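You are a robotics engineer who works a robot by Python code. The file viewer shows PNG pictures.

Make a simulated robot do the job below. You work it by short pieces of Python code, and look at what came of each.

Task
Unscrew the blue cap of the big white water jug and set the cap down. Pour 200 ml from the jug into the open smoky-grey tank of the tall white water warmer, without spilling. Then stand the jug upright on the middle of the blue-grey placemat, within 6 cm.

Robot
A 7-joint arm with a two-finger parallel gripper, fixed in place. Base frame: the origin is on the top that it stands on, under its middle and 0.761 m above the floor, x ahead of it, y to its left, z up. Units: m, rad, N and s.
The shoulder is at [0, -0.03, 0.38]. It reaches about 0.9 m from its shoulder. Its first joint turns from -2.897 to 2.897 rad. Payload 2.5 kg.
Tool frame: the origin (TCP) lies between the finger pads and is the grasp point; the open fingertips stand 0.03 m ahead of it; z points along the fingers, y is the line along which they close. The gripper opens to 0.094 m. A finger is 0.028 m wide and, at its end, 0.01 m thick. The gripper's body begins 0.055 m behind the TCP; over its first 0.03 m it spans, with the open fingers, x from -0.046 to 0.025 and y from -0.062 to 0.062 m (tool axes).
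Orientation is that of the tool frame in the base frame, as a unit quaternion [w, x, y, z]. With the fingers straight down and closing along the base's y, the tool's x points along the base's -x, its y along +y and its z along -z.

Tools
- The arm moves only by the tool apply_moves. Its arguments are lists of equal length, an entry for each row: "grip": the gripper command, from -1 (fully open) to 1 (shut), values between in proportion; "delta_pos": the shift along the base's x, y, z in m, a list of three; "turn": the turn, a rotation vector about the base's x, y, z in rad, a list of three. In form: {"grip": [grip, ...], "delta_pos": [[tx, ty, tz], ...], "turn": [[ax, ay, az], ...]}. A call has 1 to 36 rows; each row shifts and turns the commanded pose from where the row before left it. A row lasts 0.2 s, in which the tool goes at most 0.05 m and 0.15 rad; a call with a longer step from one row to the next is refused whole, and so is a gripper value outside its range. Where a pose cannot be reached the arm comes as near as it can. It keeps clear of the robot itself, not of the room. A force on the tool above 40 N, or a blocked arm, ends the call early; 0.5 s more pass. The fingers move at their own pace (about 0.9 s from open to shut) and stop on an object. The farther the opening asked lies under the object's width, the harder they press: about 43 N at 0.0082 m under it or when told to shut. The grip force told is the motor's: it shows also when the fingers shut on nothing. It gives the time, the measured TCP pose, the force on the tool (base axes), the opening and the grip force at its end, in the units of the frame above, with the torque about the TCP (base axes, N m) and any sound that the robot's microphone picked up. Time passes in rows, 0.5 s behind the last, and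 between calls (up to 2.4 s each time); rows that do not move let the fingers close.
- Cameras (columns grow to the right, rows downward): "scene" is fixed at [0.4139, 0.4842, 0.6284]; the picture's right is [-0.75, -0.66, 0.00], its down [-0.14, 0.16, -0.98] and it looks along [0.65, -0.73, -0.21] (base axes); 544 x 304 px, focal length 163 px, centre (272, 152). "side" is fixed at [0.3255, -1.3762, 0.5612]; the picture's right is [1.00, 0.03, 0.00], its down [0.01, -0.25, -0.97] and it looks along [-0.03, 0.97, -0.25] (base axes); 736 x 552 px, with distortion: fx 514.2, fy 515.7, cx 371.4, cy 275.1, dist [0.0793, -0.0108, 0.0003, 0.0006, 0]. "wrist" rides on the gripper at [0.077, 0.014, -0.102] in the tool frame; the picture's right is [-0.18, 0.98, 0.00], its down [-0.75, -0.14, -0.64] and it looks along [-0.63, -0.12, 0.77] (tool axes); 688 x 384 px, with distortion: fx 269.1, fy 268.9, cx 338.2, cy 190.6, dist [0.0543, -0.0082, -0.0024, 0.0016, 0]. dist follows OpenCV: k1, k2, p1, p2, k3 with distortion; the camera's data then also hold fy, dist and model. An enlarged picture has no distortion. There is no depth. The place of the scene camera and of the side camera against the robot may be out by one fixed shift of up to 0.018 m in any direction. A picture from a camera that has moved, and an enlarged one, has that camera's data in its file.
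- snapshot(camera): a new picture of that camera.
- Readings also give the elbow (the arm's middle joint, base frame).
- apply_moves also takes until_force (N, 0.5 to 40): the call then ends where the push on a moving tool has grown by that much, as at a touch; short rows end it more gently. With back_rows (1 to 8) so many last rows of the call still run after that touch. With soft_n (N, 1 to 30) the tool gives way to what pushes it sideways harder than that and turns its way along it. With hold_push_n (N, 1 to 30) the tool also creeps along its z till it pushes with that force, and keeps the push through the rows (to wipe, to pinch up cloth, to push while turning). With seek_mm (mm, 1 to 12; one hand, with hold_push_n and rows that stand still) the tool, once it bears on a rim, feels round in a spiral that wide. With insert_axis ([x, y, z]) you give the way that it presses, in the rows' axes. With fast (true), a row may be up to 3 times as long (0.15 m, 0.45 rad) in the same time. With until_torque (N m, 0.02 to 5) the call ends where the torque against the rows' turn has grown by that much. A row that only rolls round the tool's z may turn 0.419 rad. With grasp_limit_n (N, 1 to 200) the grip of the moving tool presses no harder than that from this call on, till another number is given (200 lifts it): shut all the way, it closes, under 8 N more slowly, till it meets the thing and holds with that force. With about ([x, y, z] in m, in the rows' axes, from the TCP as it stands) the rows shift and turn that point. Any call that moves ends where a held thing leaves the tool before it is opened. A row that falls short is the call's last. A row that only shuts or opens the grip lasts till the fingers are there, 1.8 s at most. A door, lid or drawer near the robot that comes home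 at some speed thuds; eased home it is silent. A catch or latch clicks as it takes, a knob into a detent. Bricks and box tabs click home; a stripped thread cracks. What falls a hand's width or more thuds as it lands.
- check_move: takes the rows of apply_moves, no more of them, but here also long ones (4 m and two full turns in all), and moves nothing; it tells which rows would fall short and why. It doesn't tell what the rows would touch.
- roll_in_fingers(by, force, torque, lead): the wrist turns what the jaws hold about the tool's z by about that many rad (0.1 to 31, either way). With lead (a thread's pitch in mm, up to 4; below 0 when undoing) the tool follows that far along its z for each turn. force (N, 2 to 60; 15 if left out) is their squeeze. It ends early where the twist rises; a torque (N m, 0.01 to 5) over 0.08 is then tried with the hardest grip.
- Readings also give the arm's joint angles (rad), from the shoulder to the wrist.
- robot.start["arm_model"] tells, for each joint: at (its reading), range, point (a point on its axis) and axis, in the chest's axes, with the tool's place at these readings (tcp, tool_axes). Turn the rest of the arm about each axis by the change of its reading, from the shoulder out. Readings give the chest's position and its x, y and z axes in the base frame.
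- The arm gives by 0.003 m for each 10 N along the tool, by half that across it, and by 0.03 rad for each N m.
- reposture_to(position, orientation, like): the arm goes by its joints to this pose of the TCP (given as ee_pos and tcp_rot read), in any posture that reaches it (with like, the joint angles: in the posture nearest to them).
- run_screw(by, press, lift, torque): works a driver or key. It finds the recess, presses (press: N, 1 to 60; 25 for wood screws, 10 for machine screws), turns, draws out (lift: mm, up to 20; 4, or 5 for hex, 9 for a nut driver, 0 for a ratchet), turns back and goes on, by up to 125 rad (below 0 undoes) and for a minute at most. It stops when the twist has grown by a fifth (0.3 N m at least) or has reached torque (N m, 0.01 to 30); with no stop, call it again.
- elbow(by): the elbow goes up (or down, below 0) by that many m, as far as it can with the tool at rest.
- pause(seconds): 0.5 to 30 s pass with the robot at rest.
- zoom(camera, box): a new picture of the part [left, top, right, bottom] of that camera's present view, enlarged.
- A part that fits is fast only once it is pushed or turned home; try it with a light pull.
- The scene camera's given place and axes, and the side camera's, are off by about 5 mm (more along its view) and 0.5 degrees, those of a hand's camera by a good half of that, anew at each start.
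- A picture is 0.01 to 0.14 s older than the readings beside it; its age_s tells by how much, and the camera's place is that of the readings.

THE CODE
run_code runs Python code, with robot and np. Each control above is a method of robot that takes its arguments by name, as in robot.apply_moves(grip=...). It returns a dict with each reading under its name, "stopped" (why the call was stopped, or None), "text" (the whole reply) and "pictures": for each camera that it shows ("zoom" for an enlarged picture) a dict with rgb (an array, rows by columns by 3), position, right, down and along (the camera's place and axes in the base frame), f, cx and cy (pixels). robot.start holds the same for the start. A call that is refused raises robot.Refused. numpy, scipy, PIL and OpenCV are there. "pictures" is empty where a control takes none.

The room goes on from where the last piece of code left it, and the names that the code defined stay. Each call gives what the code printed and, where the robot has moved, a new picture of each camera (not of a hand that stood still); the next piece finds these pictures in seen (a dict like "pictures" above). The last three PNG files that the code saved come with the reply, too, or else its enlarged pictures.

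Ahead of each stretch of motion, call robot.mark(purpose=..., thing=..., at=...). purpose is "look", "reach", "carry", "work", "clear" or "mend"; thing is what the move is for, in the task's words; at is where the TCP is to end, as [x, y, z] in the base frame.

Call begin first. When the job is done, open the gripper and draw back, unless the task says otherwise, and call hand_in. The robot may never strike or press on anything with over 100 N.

Request:
begin()

```text
The code runs in /workdir/runs/start0.
clock: 0.0
ee_pos: [0.2357, -0.3155, 0.6344]
tcp_rot: [0.0, 0.0, 1.0, 0.0]
contact_force: [-0.9, 0.2, 0.0]
moment: [0.0, -0.02, -0.03]
opening: 0.094
grip_force: 0.1
joint angles: [0.859, 0.059, -0.024, 1.325, 0.002, 1.758, -0.883]
elbow: [0.0394, -0.074, 0.7416]
chest position: [0.001, -0.0012, 0.3797]
chest axes: [[1.0, 0.0, 0.0], [0.0, 1.0, 0.0], [0.0, 0.0, 1.0]]
at 0 s; pictures: scene, wrist, side
```

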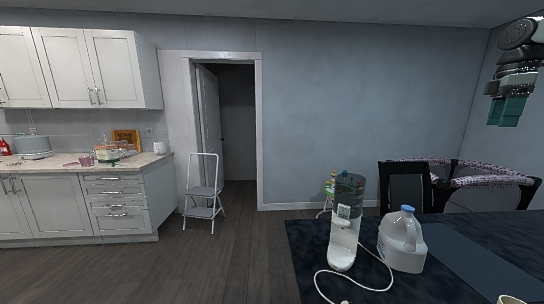

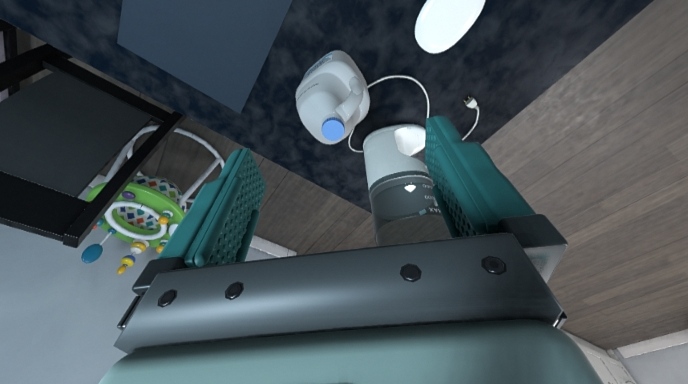

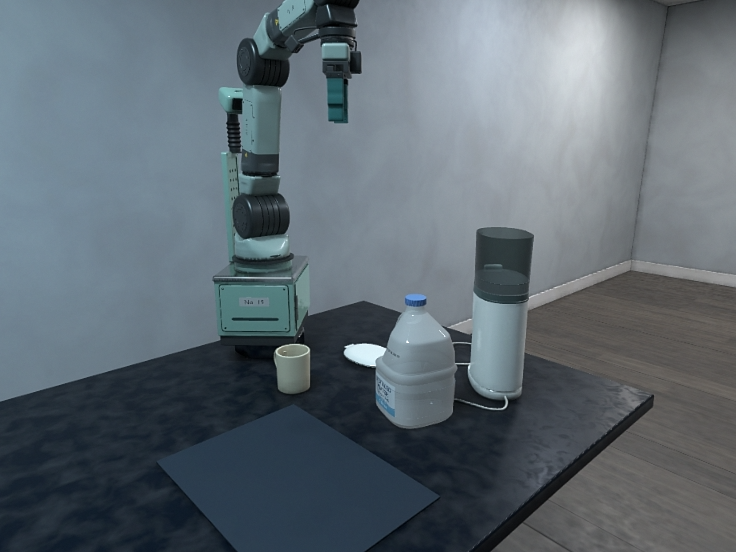

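```python
import json
s=robot.start
print(s.keys())
print(s['arm_model'])
for k,v in s['pictures'].items():
    print(k,{a:b for a,b in v.items() if a!='rgb'})
z1=robot.zoom(camera='side',box=[350,270,490,440])
z2=robot.zoom(camera='side',box=[440,210,570,420])
z3=robot.zoom(camera='scene',box=[310,160,450,290])
print({a:b for a,b in z1['pictures']['zoom'].items() if a!='rgb'})
print(z1['text'])
```

```text
dict_keys(['stopped', 'text', 'clock', 'ee_pos', 'tcp_rot', 'contact_force', 'moment', 'opening', 'grip_force', 'joint angles', 'elbow', 'chest position', 'chest axes', 'pictures', 'arm_model'])
{'at': [0.85818, 0.05934, -0.02478, 1.3247, 0.0014, 1.75755, -0.88244], 'range': [[-2.86234, 2.86234], [-1.46608, 2.05949], [-2.56563, 2.56563], [0.03491, 2.56563], [-2.86234, 2.86234], [-2.00713, 2.00713], [-3.00197, 3.00197]], 'point': [[0.0, -0.03, -0.11], [0.0, -0.03, 0.0], [0.0043, -0.0349, 0.1095], [0.0378, -0.0752, 0.3629], [0.0982, -0.1485, 0.4188], [0.2359, -0.3159, 0.4597], [0.2359, -0.3159, 0.3897]], 'axis': [[0.0, 0.0, -1.0], [0.7566, 0.6539, 0.0], [0.0388, -0.0449, 0.9982], [0.7725, 0.635, -0.0015], [0.6241, -0.7589, 0.1857], [0.7724, 0.6352, -0.0001], [0.0, -0.0001, -1.0]], 'slides': [False, False, False, False, False, False, False], 'tcp': [0.2359, -0.3159, 0.2547], 'tool_axes': [[-1.0, 0.0001, 0.0], [0.0001, 1.0, -0.0001], [0.0, -0.0001, -1.0]]}
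scene {'position': array([0.4139, 0.4842, 0.6284]), 'right': array([-0.7506, -0.6608,  0.    ]), 'down': array([-0.1413,  0.1605, -0.9769]), 'along': array([ 0.6455, -0.7332, -0.2139]), 'f': 163.0, 'cx': 272.0, 'cy': 152.0, 'age_s': 0.045}
wrist {'position': array([ 0.1596, -0.3021,  0.7361]), 'right': array([ 0.1837,  0.983 , -0.    ]), 'down': array([ 0.7537, -0.1408,  0.642 ]), 'along': array([ 0.6311, -0.118 , -0.7667]), 'f': 269.1, 'cx': 338.2, 'cy': 190.6, 'fy': 268.9, 'dist': array([ 0.0543, -0.0082, -0.0024,  0.0016,  0.    ]), 'model': 'radial', 'age_s': 0.016}
side {'position': array([ 0.3255, -1.3762,  0.5612]), 'right': array([0.9994, 0.0349, 0.    ]), 'down': array([ 0.0087, -0.2504, -0.9681]), 'along': array([-0.0338,  0.9675, -0.2506]), 'f': 514.2, 'cx': 371.4, 'cy': 275.1, 'fy': 515.7, 'dist': array([ 0.0793, -0.0108,  0.0003,  0.0006,  0.    ]), 'model': 'radial', 'age_s': 0.013}
{'position': array([ 0.3255, -1.3762,  0.5612]), 'right': array([0.9994, 0.0349, 0.    ]), 'down': array([ 0.0087, -0.2504, -0.9681]), 'along': array([-0.0338,  0.9675, -0.2506]), 'f': 1683.0, 'cx': 209.8, 'cy': 16.5, 'age_s': 0.013}
3.27 times; it has an f, cx and cy of its own
at 0 s; pictures: 002_zoom.png, 003_zoom.png, 004_zoom.png
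```

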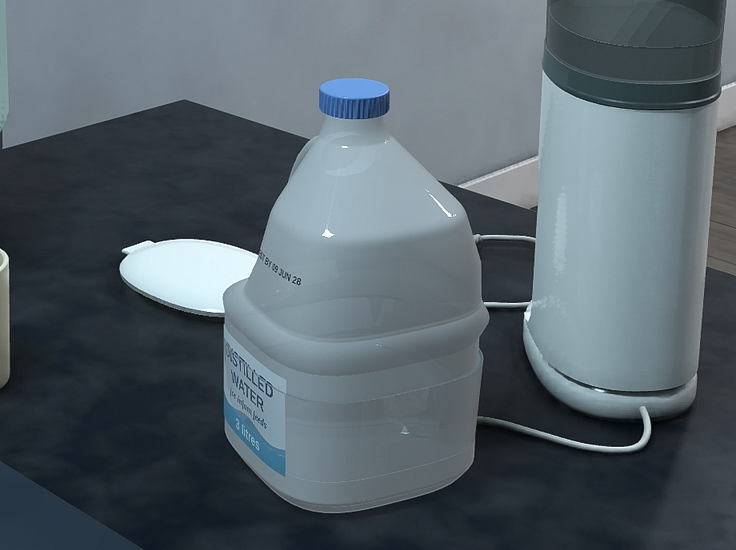

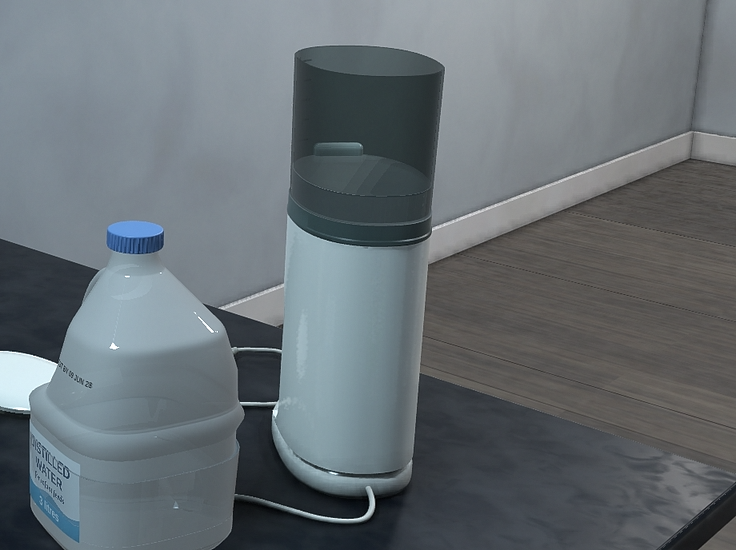

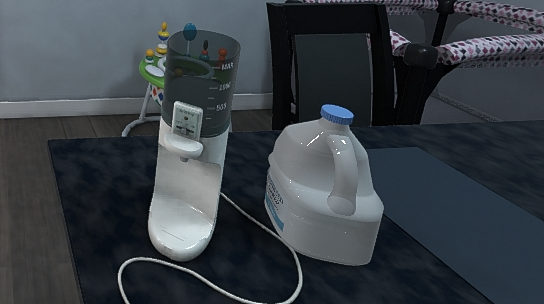

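```python
from PIL import Image
import cv2
Z={}
def zoom(name,cam,box):
    r=robot.zoom(camera=cam,box=box)
    p=r['pictures']['zoom']; Z[name]=p
    print(name,{a:(np.round(b,4) if not isinstance(b,str) else b) for a,b in p.items() if a!='rgb'},p['rgb'].shape)
    return p
Z['side_jug']=z1['pictures']['zoom'];Z['side_w']=z2['pictures']['zoom'];Z['scene_all']=z3['pictures']['zoom']
p=zoom('scene_jug','scene',[365,198,445,278])
p=zoom('wrist_jug','wrist',[275,40,395,160])
p=zoom('wrist_w','wrist',[335,110,475,260])
```

```text
scene_jug {'position': array([0.4139, 0.4842, 0.6284]), 'right': array([-0.7506, -0.6608,  0.    ]), 'down': array([-0.1413,  0.1605, -0.9769]), 'along': array([ 0.6455, -0.7332, -0.2139]), 'f': np.float64(619.4), 'cx': np.float64(-233.4), 'cy': np.float64(-174.8), 'age_s': np.float64(0.045)} (304, 544, 3)
wrist_jug {'position': array([ 0.1596, -0.3021,  0.7361]), 'right': array([ 0.1837,  0.983 , -0.    ]), 'down': array([ 0.7537, -0.1408,  0.642 ]), 'along': array([ 0.6311, -0.118 , -0.7667]), 'f': np.float64(876.7), 'cx': np.float64(354.4), 'cy': np.float64(481.3), 'age_s': np.float64(0.016)} (382, 688, 3)
wrist_w {'position': array([ 0.1596, -0.3021,  0.7361]), 'right': array([ 0.1837,  0.983 , -0.    ]), 'down': array([ 0.7537, -0.1408,  0.642 ]), 'along': array([ 0.6311, -0.118 , -0.7667]), 'f': np.float64(688.6), 'cx': np.float64(175.6), 'cy': np.float64(204.8), 'age_s': np.float64(0.016)} (382, 688, 3)
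at 0 s; pictures: 005_zoom.png, 006_zoom.png, 007_zoom.png
```

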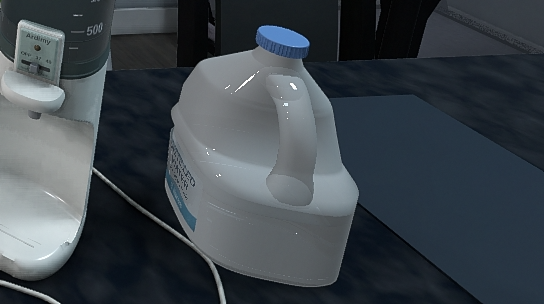

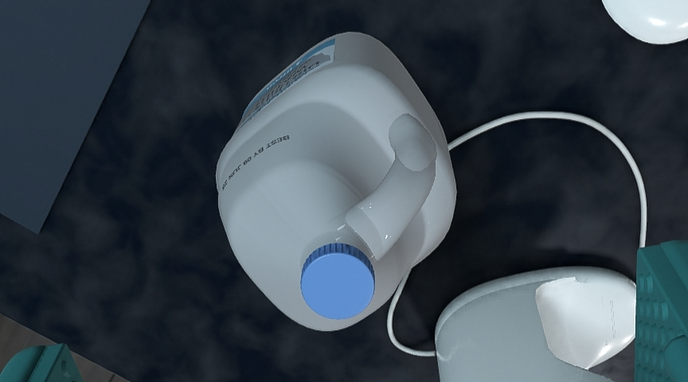

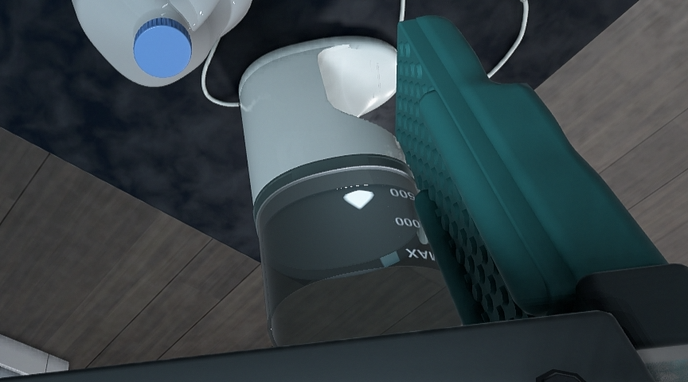

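```python
def ray(p,u,v):
    fx=p['f'];fy=p.get('fy',fx)
    if 'dist' in p:
        K=np.array([[fx,0,p['cx']],[0,fy,p['cy']],[0,0,1.]])
        x,y=cv2.undistortPoints(np.array([[[u,v]]],float),K,np.array(p['dist'],float))[0,0]
    else: x,y=(u-p['cx'])/fx,(v-p['cy'])/fy
    d=np.array(p['right'])*x+np.array(p['down'])*y+np.array(p['along'])
    return np.array(p['position'],float),d/np.linalg.norm(d)
def proj(p,X):
    X=np.atleast_2d(X)-p['position']
    x=X@p['right']/(X@p['along']);y=X@p['down']/(X@p['along'])
    if 'dist' in p:
        k1,k2,p1,p2,k3=p['dist'];r2=x*x+y*y;f=1+k1*r2+k2*r2*r2+k3*r2**3
        x,y=x*f+2*p1*x*y+p2*(r2+2*x*x),y*f+p1*(r2+2*y*y)+2*p2*x*y
    return np.stack([p['cx']+p['f']*x,p['cy']+p.get('fy',p['f'])*y],1)
def tri(*obs):
    A=np.zeros((3,3));b=np.zeros(3);R=[]
    for p,u,v in obs:
        o,d=ray(p,u,v);M=np.eye(3)-np.outer(d,d);A+=M;b+=M@o;R.append((o,M))
    X=np.linalg.solve(A,b)
    return np.round(X,4),[np.round(M@(X-o),4) for o,M in R]
def onz(p,u,v,z=0):
    o,d=ray(p,u,v);return np.round(o+d*(z-o[2])/d[2],4)
np.set_printoptions(suppress=True,precision=4,linewidth=150)
S=robot.start['pictures']
print('cap',tri((Z['side_jug'],354.5,88.5),(Z['wrist_jug'],337.5,285.5),(Z['scene_jug'],284,36)))
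print('cap sw',tri((Z['side_jug'],354.5,88.5),(Z['wrist_jug'],337.5,285.5)))
print('cap ss',tri((Z['side_jug'],354.5,88.5),(Z['scene_jug'],284,36)))
print('tank top',tri((Z['side_w'],369.5,61),(Z['scene_all'],204,44)))
for uv in [(157,462),(294,404),(440,498)]: print('mat side',onz(S['side'],*uv))
for uv in [(241,113),(117,43)]: print('mat wrist',onz(S['wrist'],*uv))
print('mat w',onz(Z['wrist_jug'],39,234))
print('mat scene',onz(Z['scene_jug'],415,95))
print('handle low',tri((Z['wrist_jug'],412,141),(Z['scene_jug'],290,188)))
print('handle top',tri((Z['wrist_jug'],368,230),(Z['scene_jug'],286,88)))
print('table corners',onz(S['side'],654,395),onz(S['side'],363,301),onz(S['scene'],285,220))
print('cup',onz(S['side'],293,386),'lid',onz(S['side'],368,355))
for n,im in [('a',S['side']),('b',S['scene']),('c',S['wrist'])]:
    Image.fromarray(im['rgb']).resize((im['rgb'].shape[1]*2,im['rgb'].shape[0]*2),Image.LANCZOS).save(f'{n}.png')
```

```text
cap (array([ 0.3917, -0.3577,  0.2552]), [array([0.0105, 0.0006, 0.0037]), array([-0.0085, -0.0004, -0.0042]), array([-0.002 , -0.0002,  0.0005])])
cap sw (array([ 0.3903, -0.3581,  0.2562]), [array([0.0092, 0.0009, 0.0045]), array([-0.0092, -0.0009, -0.0045])])
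cap ss (array([ 0.3873, -0.3613,  0.2526]), [array([ 0.0063, -0.0003,  0.0003]), array([-0.0063,  0.0003, -0.0003])])
tank top (array([ 0.5882, -0.2243,  0.366 ]), [array([ 0.0044, -0.0003,  0.0039]), array([-0.0044,  0.0003, -0.0039])])
mat side [-0.089  -0.5592  0.    ]
mat side [ 0.1184 -0.3474  0.    ]
mat side [ 0.4111 -0.643   0.    ]
mat wrist [ 0.4315 -0.6349  0.    ]
mat wrist [ 0.22   -0.8496  0.    ]
mat w [ 0.4333 -0.6376  0.    ]
mat scene [ 0.2156 -0.8475  0.    ]
handle low (array([ 0.3703, -0.3004,  0.1151]), [array([-0.0032,  0.0009, -0.0011]), array([ 0.0032, -0.0009,  0.0011])])
handle top (array([ 0.3878, -0.3358,  0.2078]), [array([-0.0034,  0.0009, -0.0015]), array([ 0.0034, -0.0009,  0.0015])])
table corners [ 0.9265 -0.2659  0.    ] [0.2323 0.4138 0.    ] [ 0.9465 -0.2428  0.    ]
cup [ 0.1004 -0.262   0.    ] lid [ 0.2707 -0.0744  0.    ]
at 0 s; pictures: a.png, b.png, c.png
```

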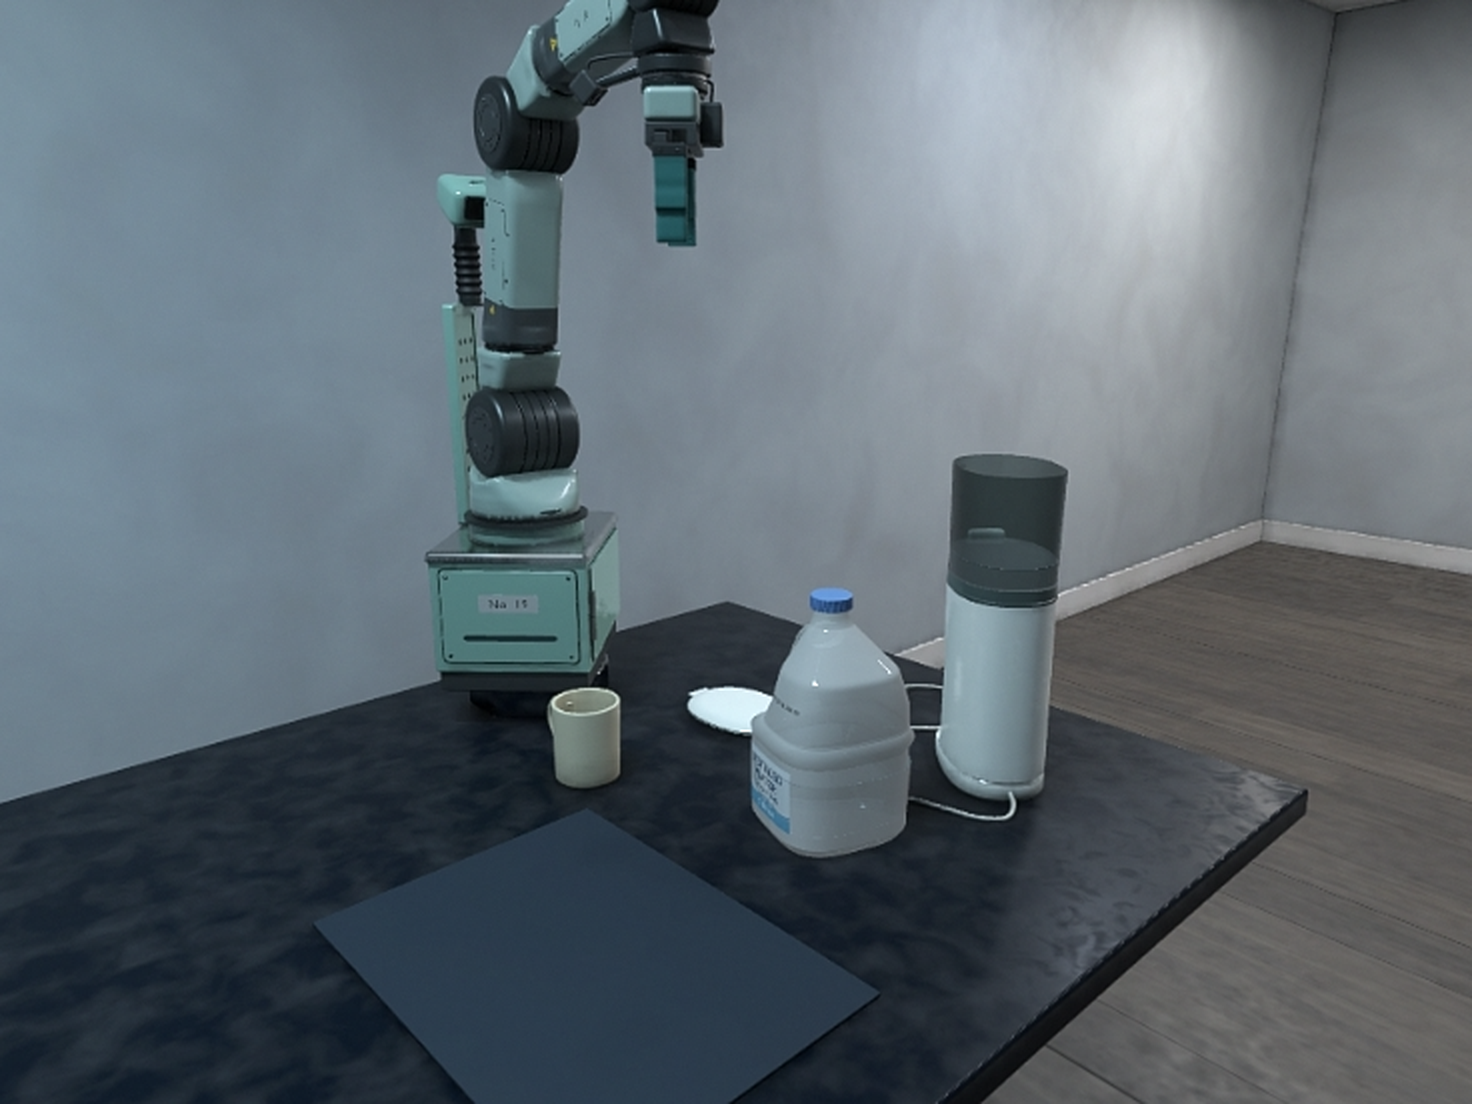

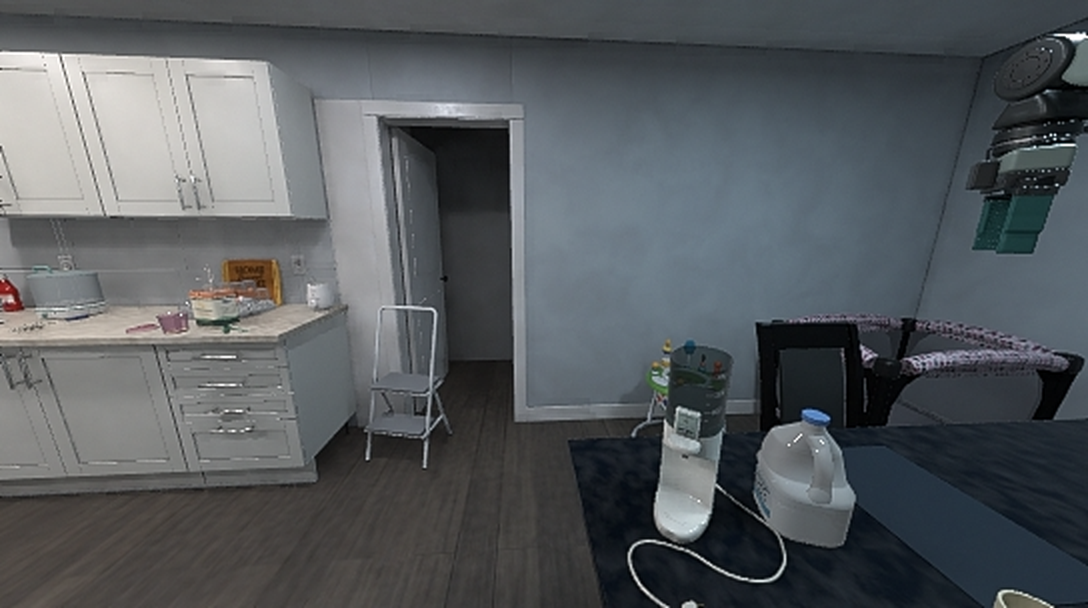

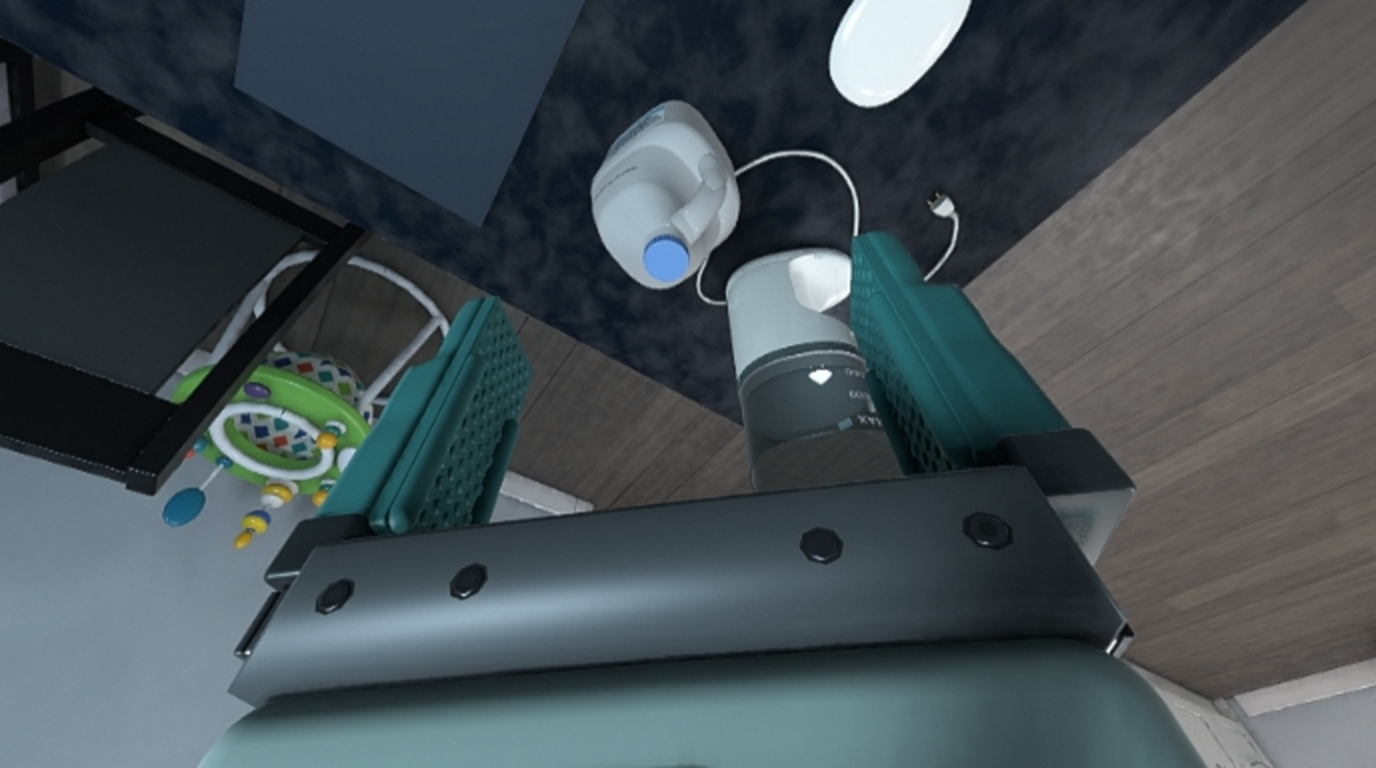

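```python
from scipy.spatial.transform import Rotation as Rot
def RQ(q): return Rot.from_quat([q[1],q[2],q[3],q[0]])
def draw(p,pts=None,lines=None,scale=1,name='o.png',col=(255,0,0)):
    im=np.ascontiguousarray(p['rgb'].copy())
    if scale!=1: im=cv2.resize(im,None,fx=scale,fy=scale,interpolation=cv2.INTER_CUBIC)
    f=lambda uv:(np.clip((uv+0.5)*scale-0.5,-1e4,1e4)*16).round().astype(np.int32)
    if pts is not None:
        for uv in f(proj(p,np.array(pts))): cv2.circle(im,tuple(int(a) for a in uv),24,col,-1,cv2.LINE_AA,4)
    for L in lines or []:
        cv2.polylines(im,[f(proj(p,np.array(L)))],False,col,1,cv2.LINE_AA,4)
    Image.fromarray(im).save(name);return im
def tips(pos,q,op):
    R=RQ(q);out=[]
    for s in(-1,1):
        L=[[x,s*(op/2+t),0.03] for x,t in[(-.014,0),(.014,0),(.014,.01),(-.014,.01),(-.014,0)]]
        out.append(np.array(pos)+R.apply(L))
    return out
T=tips(s['ee_pos'],s['tcp_rot'],s['opening'])
p=zoom('side_g','side',[290,40,390,140]);draw(p,lines=T,name='a.png')
p=zoom('scene_g','scene',[474,80,544,135]);draw(p,lines=T,scale=2,name='b.png')
draw(S['wrist'],lines=T,scale=2,name='c.png');
```

```text
side_g {'position': array([ 0.3255, -1.3762,  0.5612]), 'right': array([0.9994, 0.0349, 0.    ]), 'down': array([ 0.0087, -0.2504, -0.9681]), 'along': array([-0.0338,  0.9675, -0.2506]), 'f': np.float64(2915.0), 'cx': np.float64(544.6), 'cy': np.float64(1308.9), 'age_s': np.float64(0.013)} (550, 736, 3)
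scene_g {'position': array([0.4139, 0.4842, 0.6284]), 'right': array([-0.7506, -0.6608,  0.    ]), 'down': array([-0.1413,  0.1605, -0.9769]), 'along': array([ 0.6455, -0.7332, -0.2139]), 'f': np.float64(900.9), 'cx': np.float64(-959.4), 'cy': np.float64(398.0), 'age_s': np.float64(0.045)} (304, 544, 3)
at 0 s; pictures: a.png, b.png, c.png
```

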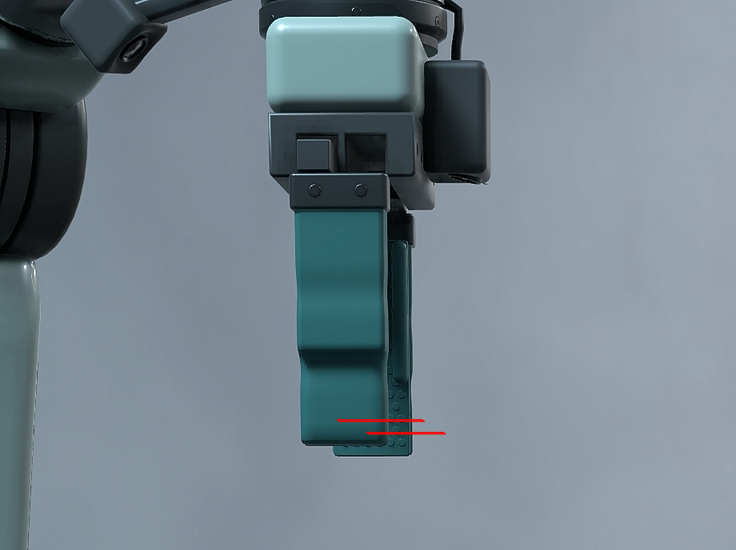

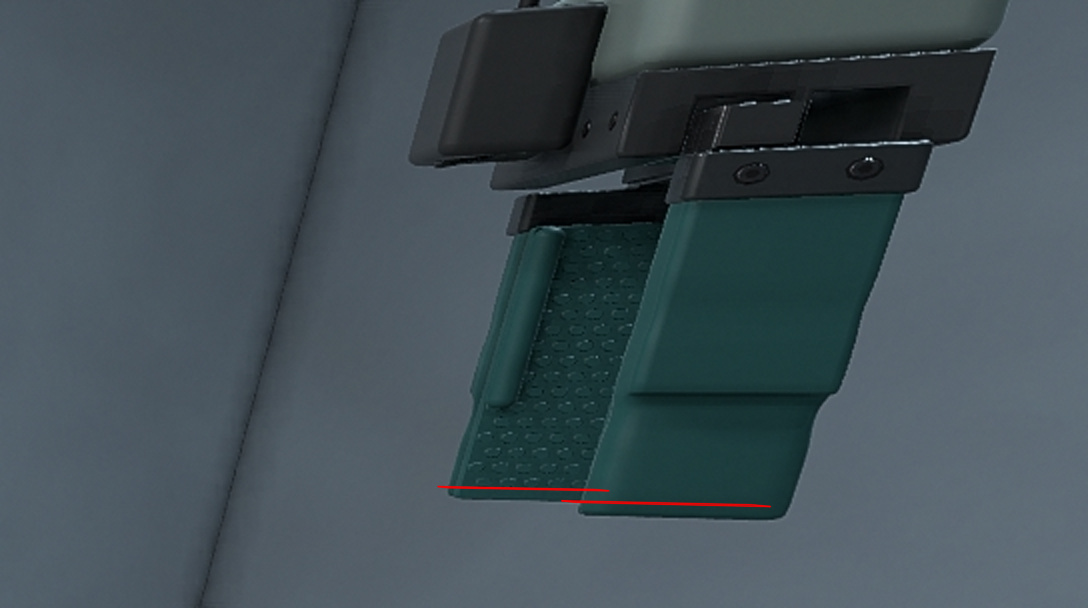

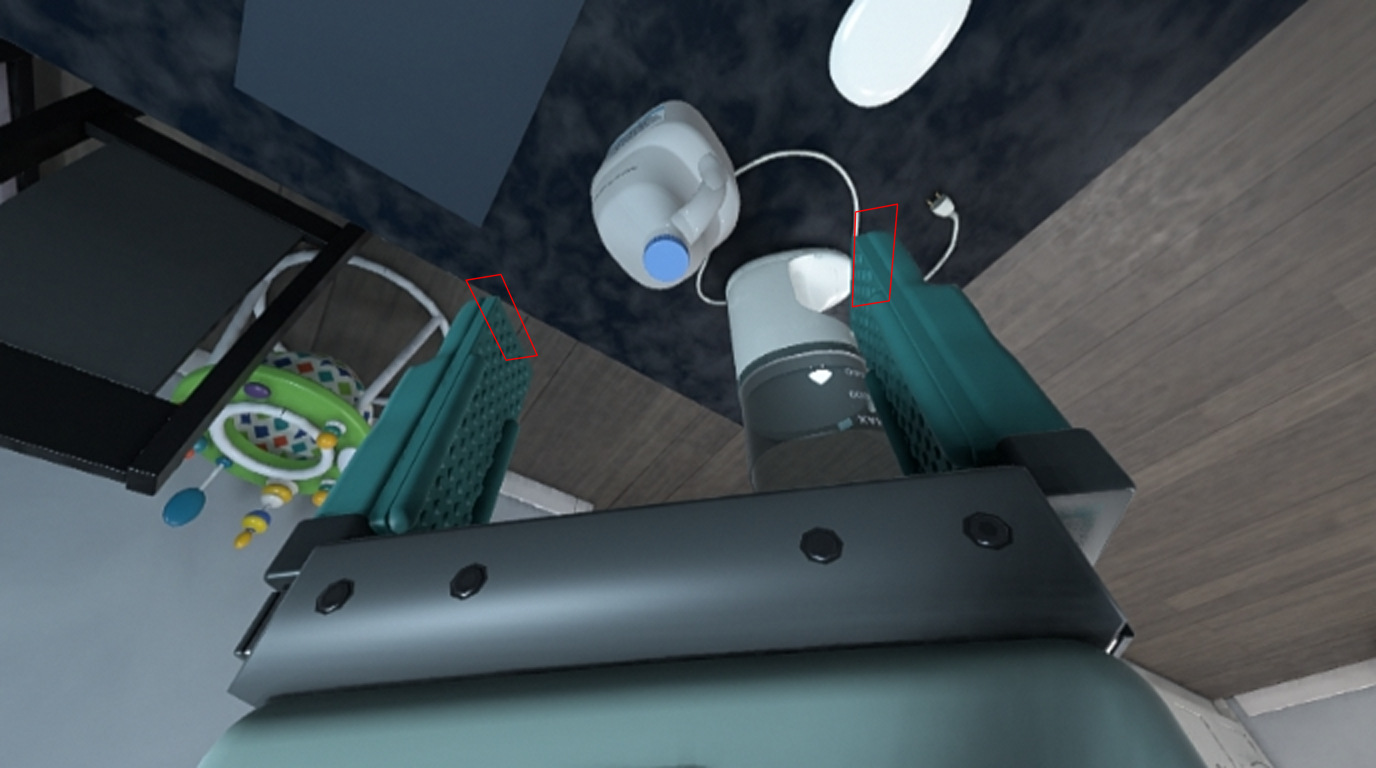

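```python
p=zoom('side_tank0','side',[444,218,566,310])
p=zoom('scene_tank0','scene',[315,168,385,222]);Image.fromarray(p['rgb']).resize((1088,608),Image.LANCZOS).save('b.png')
Image.fromarray(Z['side_tank0']['rgb']).resize((1472,1100),Image.LANCZOS).save('a.png')
p=zoom('side_jug0','side',[360,285,470,435])
def enh(rgb,lo,hi,sc=2):
    a=np.clip((rgb.astype(float)-lo)/(hi-lo),0,1)*255
    return cv2.resize(a.astype(np.uint8),None,fx=sc,fy=sc,interpolation=cv2.INTER_CUBIC)
Image.fromarray(enh(p['rgb'],40,160)).save('c.png')
```

```text
side_tank0 {'position': array([ 0.3255, -1.3762,  0.5612]), 'right': array([0.9994, 0.0349, 0.    ]), 'down': array([ 0.0087, -0.2504, -0.9681]), 'along': array([-0.0338,  0.9675, -0.2506]), 'f': np.float64(3091.8), 'cx': np.float64(-428.1), 'cy': np.float64(341.4), 'age_s': np.float64(0.013)} (550, 736, 3)
scene_tank0 {'position': array([0.4139, 0.4842, 0.6284]), 'right': array([-0.7506, -0.6608,  0.    ]), 'down': array([-0.1413,  0.1605, -0.9769]), 'along': array([ 0.6455, -0.7332, -0.2139]), 'f': np.float64(917.6), 'cx': np.float64(-167.1), 'cy': np.float64(-90.1), 'age_s': np.float64(0.045)} (304, 544, 3)
side_jug0 {'position': array([ 0.3255, -1.3762,  0.5612]), 'right': array([0.9994, 0.0349, 0.    ]), 'down': array([ 0.0087, -0.2504, -0.9681]), 'along': array([-0.0338,  0.9675, -0.2506]), 'f': np.float64(1908.0), 'cx': np.float64(206.8), 'cy': np.float64(-36.6), 'age_s': np.float64(0.013)} (550, 736, 3)
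at 0 s; pictures: b.png, a.png, c.png
```

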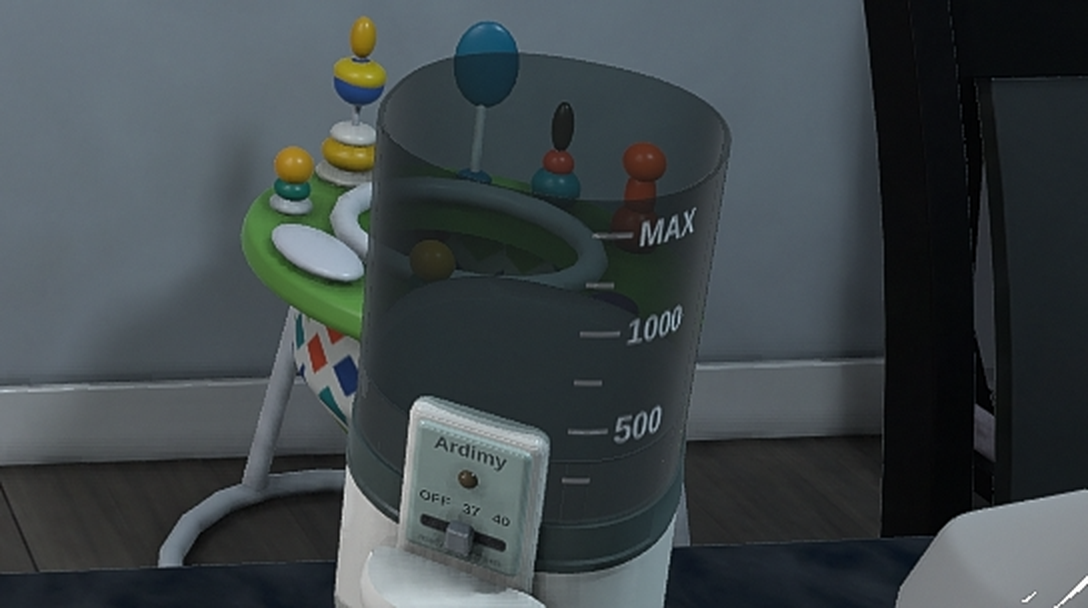

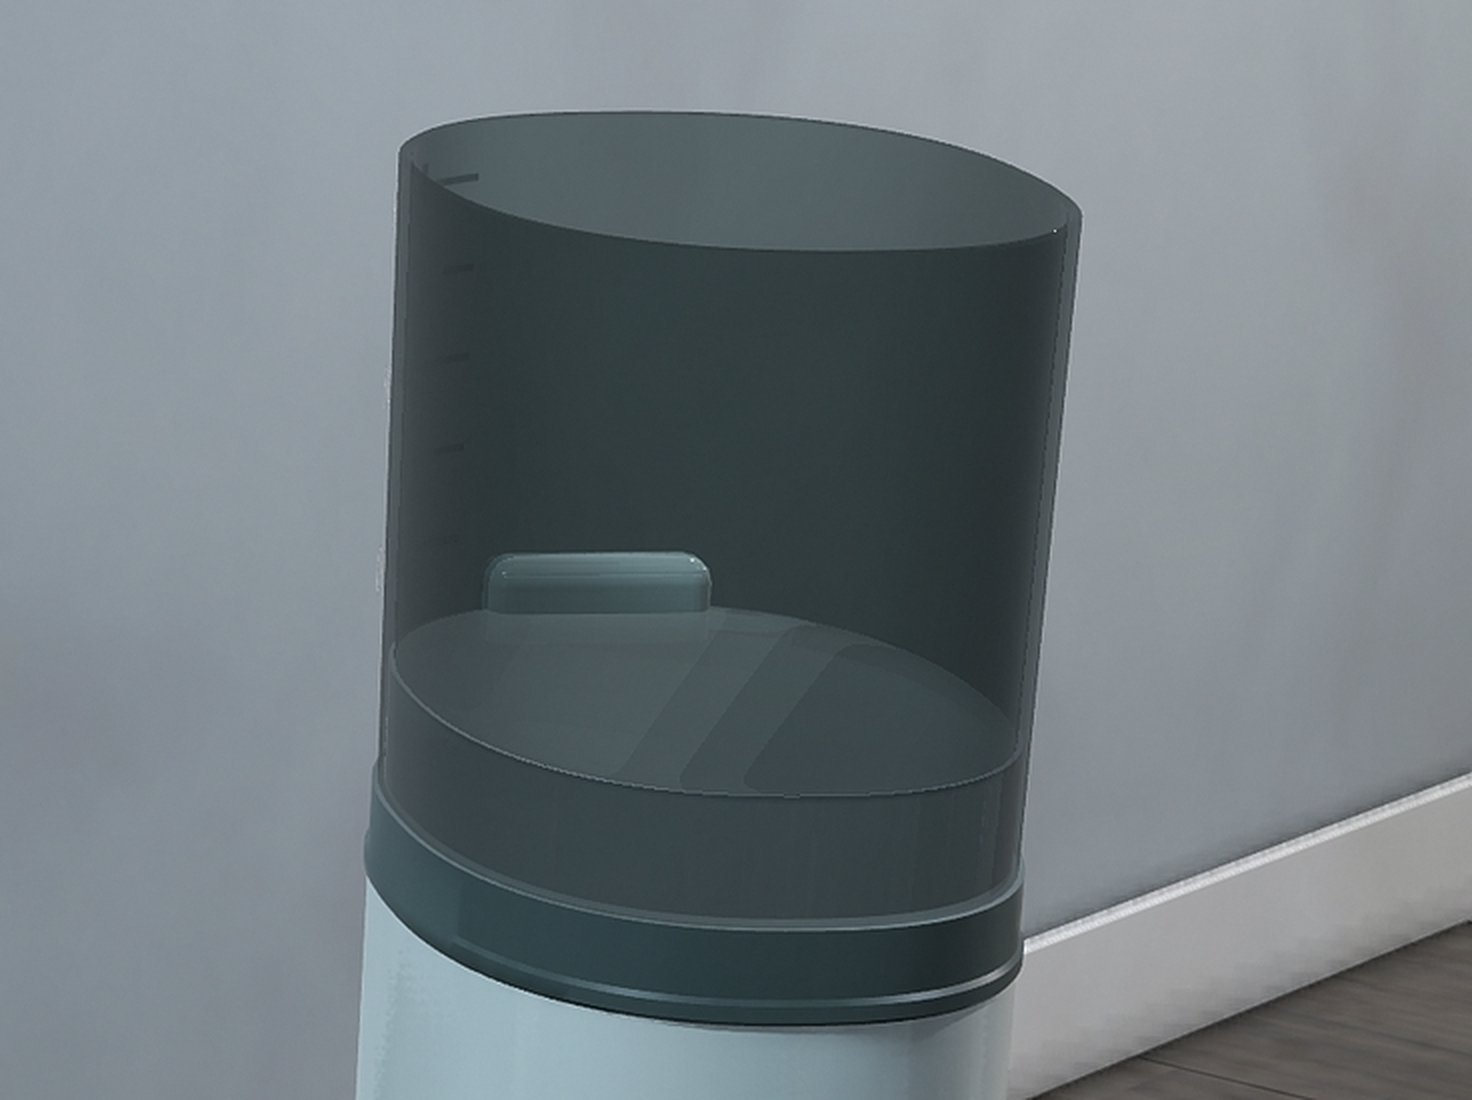

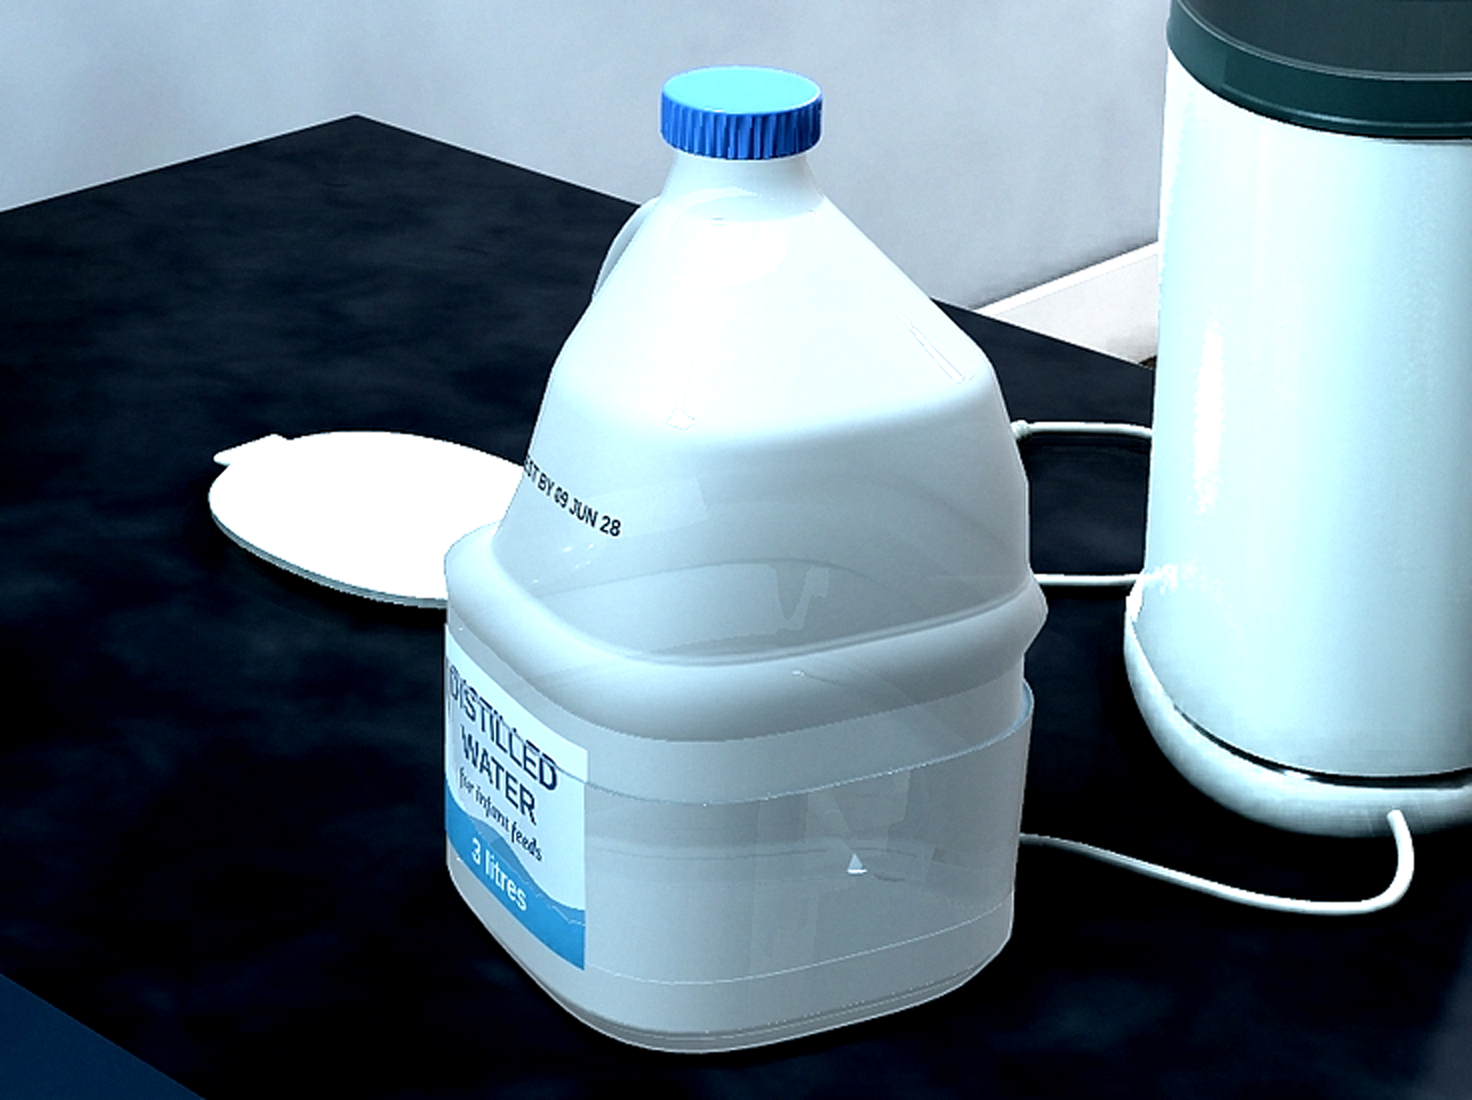

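```python
AM=s['arm_model'];CH=np.array([0,0,0.38])
def fk(q,full=False):
    R=np.eye(3);t=np.zeros(3);pts=[]
    for i in range(7):
        a=np.array(AM['axis'][i]);a=a/np.linalg.norm(a);p=np.array(AM['point'][i])
        pts.append(R@p+t+CH)
        Ri=Rot.from_rotvec(a*(q[i]-AM['at'][i])).as_matrix()
        t=t+R@(p-Ri@p);R=R@Ri
    P=R@np.array(AM['tcp'])+t+CH;Rt=R@np.array(AM['tool_axes']).T
    return (P,Rt,np.array(pts)) if full else (P,Rt)
from scipy.optimize import least_squares
RNG=np.array(AM['range'])
def ik(P,R,q0,w=1e-3):
    def f(q):
        p,r=fk(q);return np.r_[p-P,0.3*Rot.from_matrix(r@R.as_matrix().T).as_rotvec(),w*(q-q0)]
    r=least_squares(f,np.clip(q0,RNG[:,0]+1e-3,RNG[:,1]-1e-3),bounds=(RNG[:,0],RNG[:,1]))
    return r.x,np.linalg.norm(r.fun[:6])
last=s
CMD=[np.array(s['ee_pos']),RQ(s['tcp_rot'])]
def pose(r=None):
    r=r or last;return np.array(r['ee_pos']),RQ(r['tcp_rot'])
def show(r):
    print({k:r[k] for k in r if k not in('pictures','text','chest position','chest axes')})
def rows_path(P0,R0,Ps,Rs,g):
    dp=[];tn=[]
    for P,R in zip(Ps,Rs):
        dp.append([float(a) for a in P-P0]);tn.append([float(a) for a in (R*R0.inv()).as_rotvec()]);P0,R0=P,R
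    gr=[float(g)]*len(dp) if np.isscalar(g) else [float(a) for a in g]
    return dict(grip=gr,delta_pos=dp,turn=tn)
def ease(n,k=0.25):
    v=np.minimum(1,np.minimum((np.arange(n)+0.7)/(k*n+1e-9),(n-np.arange(n)-0.3)/(k*n+1e-9)));return np.cumsum(v)/v.sum()
def line(P1,R1,n,g,P0=None,R0=None,rv=None,k=0.2):
    if P0 is None: P0,R0=pose()
    if rv is None: rv=(R1*R0.inv()).as_rotvec()
    u=ease(n,k)
    return rows_path(P0,R0,[P0+(np.array(P1)-P0)*a for a in u],[Rot.from_rotvec(np.array(rv)*a)*R0 for a in u],g)
def go(rows,**kw):
    global last
    last=robot.apply_moves(**rows,**kw);show(last);return last
RD=RQ([0,0,1,0])
def down(yaw): return Rot.from_rotvec([0,0,yaw])*RD
rows=line([0.385,-0.345,0.43],down(-np.pi/2),14,-1)
print(np.abs(rows['turn']).max(),np.linalg.norm(rows['delta_pos'],axis=1).max())
c=robot.check_move(**rows);print(c['text'])
q=np.array(s['joint angles'])
print(fk(q))
q,e=ik(np.array([0.385,-0.345,0.43]),down(-np.pi/2),q);print(q,e)
q,e=ik(np.array([0.395,-0.357,0.27]),down(-np.pi),q+np.r_[0,0,0,0,0,0,1.5]);print(q,e)
```

```text
0.13491502194838 0.02188753773578062
every row is in reach
(array([ 0.2358, -0.3157,  0.6347]), array([[-1.    , -0.0005,  0.0002],
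       [-0.0005,  1.    ,  0.0006],
       [-0.0002,  0.0006, -1.    ]]))
[ 0.4868  0.4147 -0.2789  1.4875  0.1169  1.2559  0.7913] 8.743334780743825e-06
[ 0.5128  0.6294 -0.2536  1.6603  0.1934  0.8766  2.2978] 2.6210657837587745e-06
at 0 s; pictures: scene, wrist, side
```

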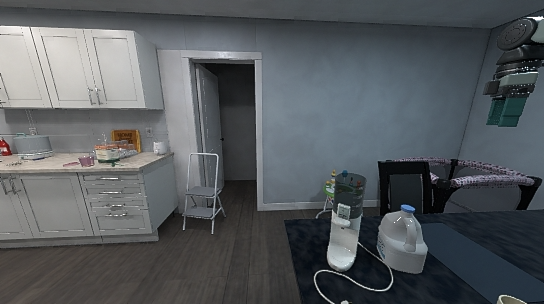

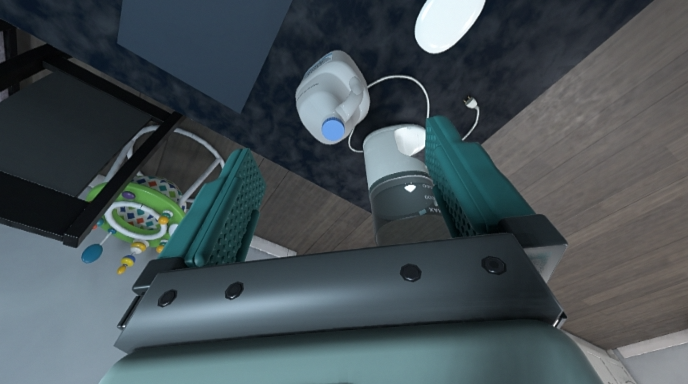

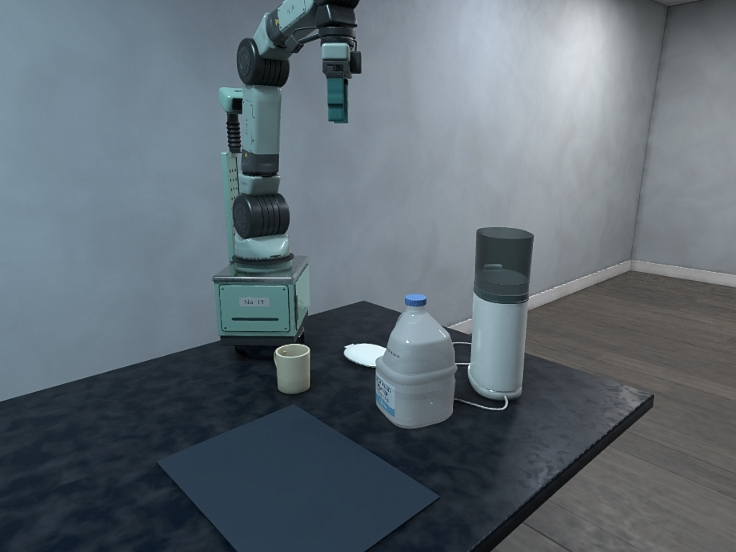

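```python
robot.mark(purpose='reach',thing='blue cap of the water jug',at=[0.397,-0.357,0.27])
r=go(line([0.335,-0.335,0.44],down(-1.45),12,-1))
V1=r['pictures'];P1=r
draw(V1['wrist'],pts=[[0.397,-0.357,0.253]],scale=2,name='a.png')
p=zoom('side_g1','side',[335,140,435,240])
draw(p,lines=tips(r['ee_pos'],r['tcp_rot'],r['opening']),name='b.png');
```

```text
{'stopped': None, 'clock': 2.9, 'ee_pos': [0.3356, -0.3358, 0.4407], 'tcp_rot': [0.001, 0.664, 0.748, 0.001], 'contact_force': [-0.3, 0.3, 0.0], 'moment': [0.0, -0.01, -0.03], 'opening': 0.094, 'grip_force': 0.0, 'joint angles': [0.658, 0.279, -0.099, 1.642, 0.03, 1.22, 0.688], 'elbow': [0.1053, -0.1171, 0.72], "joints allow a turn about the tool's z of": [2.443, -3.84]}
Traceback (most recent call last):
  File "code7", line 5, in <module>
    draw(V1['wrist'],pts=[[0.397,-0.357,0.253]],scale=2,name='a.png')
         ~~^^^^^^^^^
KeyError: 'wrist'
at 3 s; pictures: scene, wrist, side
```

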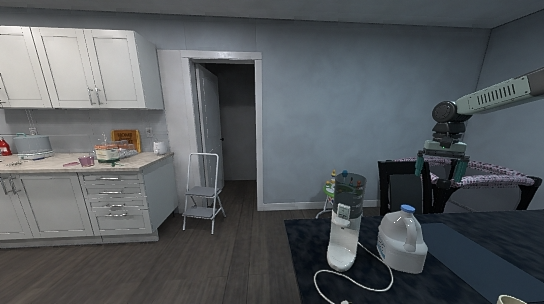

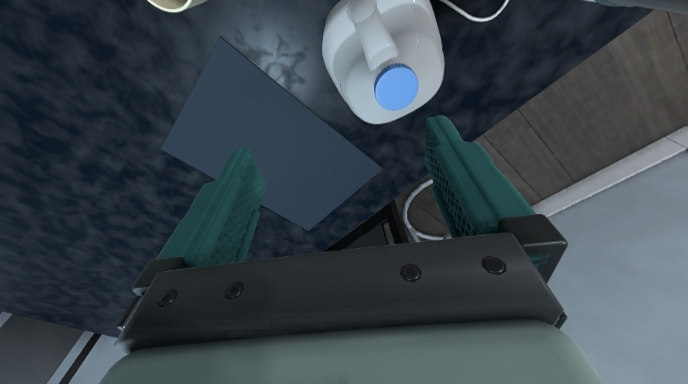

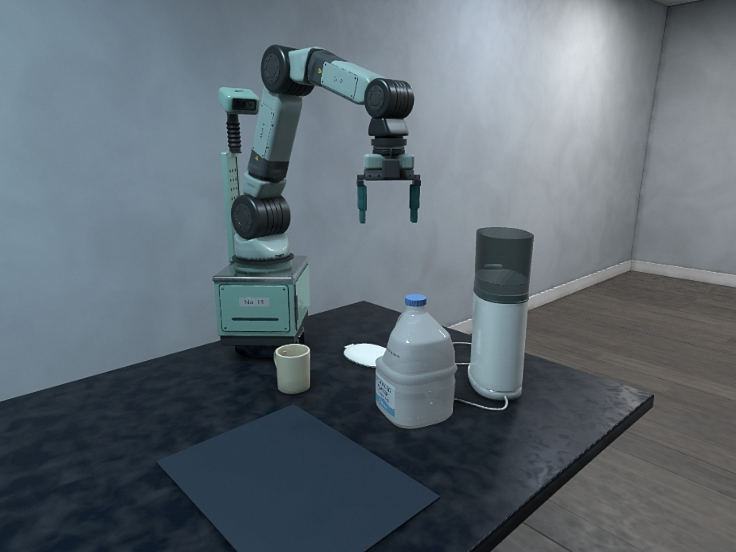

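```python
V1=dict(seen);P1=last
draw(V1['wrist'],pts=[[0.397,-0.357,0.253]],scale=2,name='a.png')
p=zoom('side_g1','side',[340,140,440,240])
draw(p,lines=tips(P1['ee_pos'],P1['tcp_rot'],P1['opening']),name='b.png')
p=zoom('scene_g1','scene',[400,135,490,190])
draw(p,lines=tips(P1['ee_pos'],P1['tcp_rot'],P1['opening']),scale=2,name='c.png')
p=zoom('wrist_jug1','wrist',[310,0,460,130])
```

```text
side_g1 {'position': array([ 0.3255, -1.3762,  0.5612]), 'right': array([0.9994, 0.0349, 0.    ]), 'down': array([ 0.0087, -0.2504, -0.9681]), 'along': array([-0.0338,  0.9675, -0.2506]), 'f': np.float64(2856.6), 'cx': np.float64(265.0), 'cy': np.float64(744.2), 'age_s': np.float64(0.041)} (550, 736, 3)
scene_g1 {'position': array([0.4139, 0.4842, 0.6284]), 'right': array([-0.7506, -0.6608,  0.    ]), 'down': array([-0.1413,  0.1605, -0.9769]), 'along': array([ 0.6455, -0.7332, -0.2139]), 'f': np.float64(900.9), 'cx': np.float64(-684.2), 'cy': np.float64(94.0), 'age_s': np.float64(0.039)} (304, 544, 3)
wrist_jug1 {'position': array([ 0.3397, -0.2573,  0.5435]), 'right': array([ 0.9979, -0.064 ,  0.0019]), 'down': array([-0.0504, -0.7648,  0.6422]), 'along': array([-0.0397, -0.6411, -0.7664]), 'f': np.float64(817.8), 'cx': np.float64(204.4), 'cy': np.float64(563.2), 'age_s': np.float64(0.043)} (382, 688, 3)
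at 3 s; pictures: a.png, b.png, c.png
```

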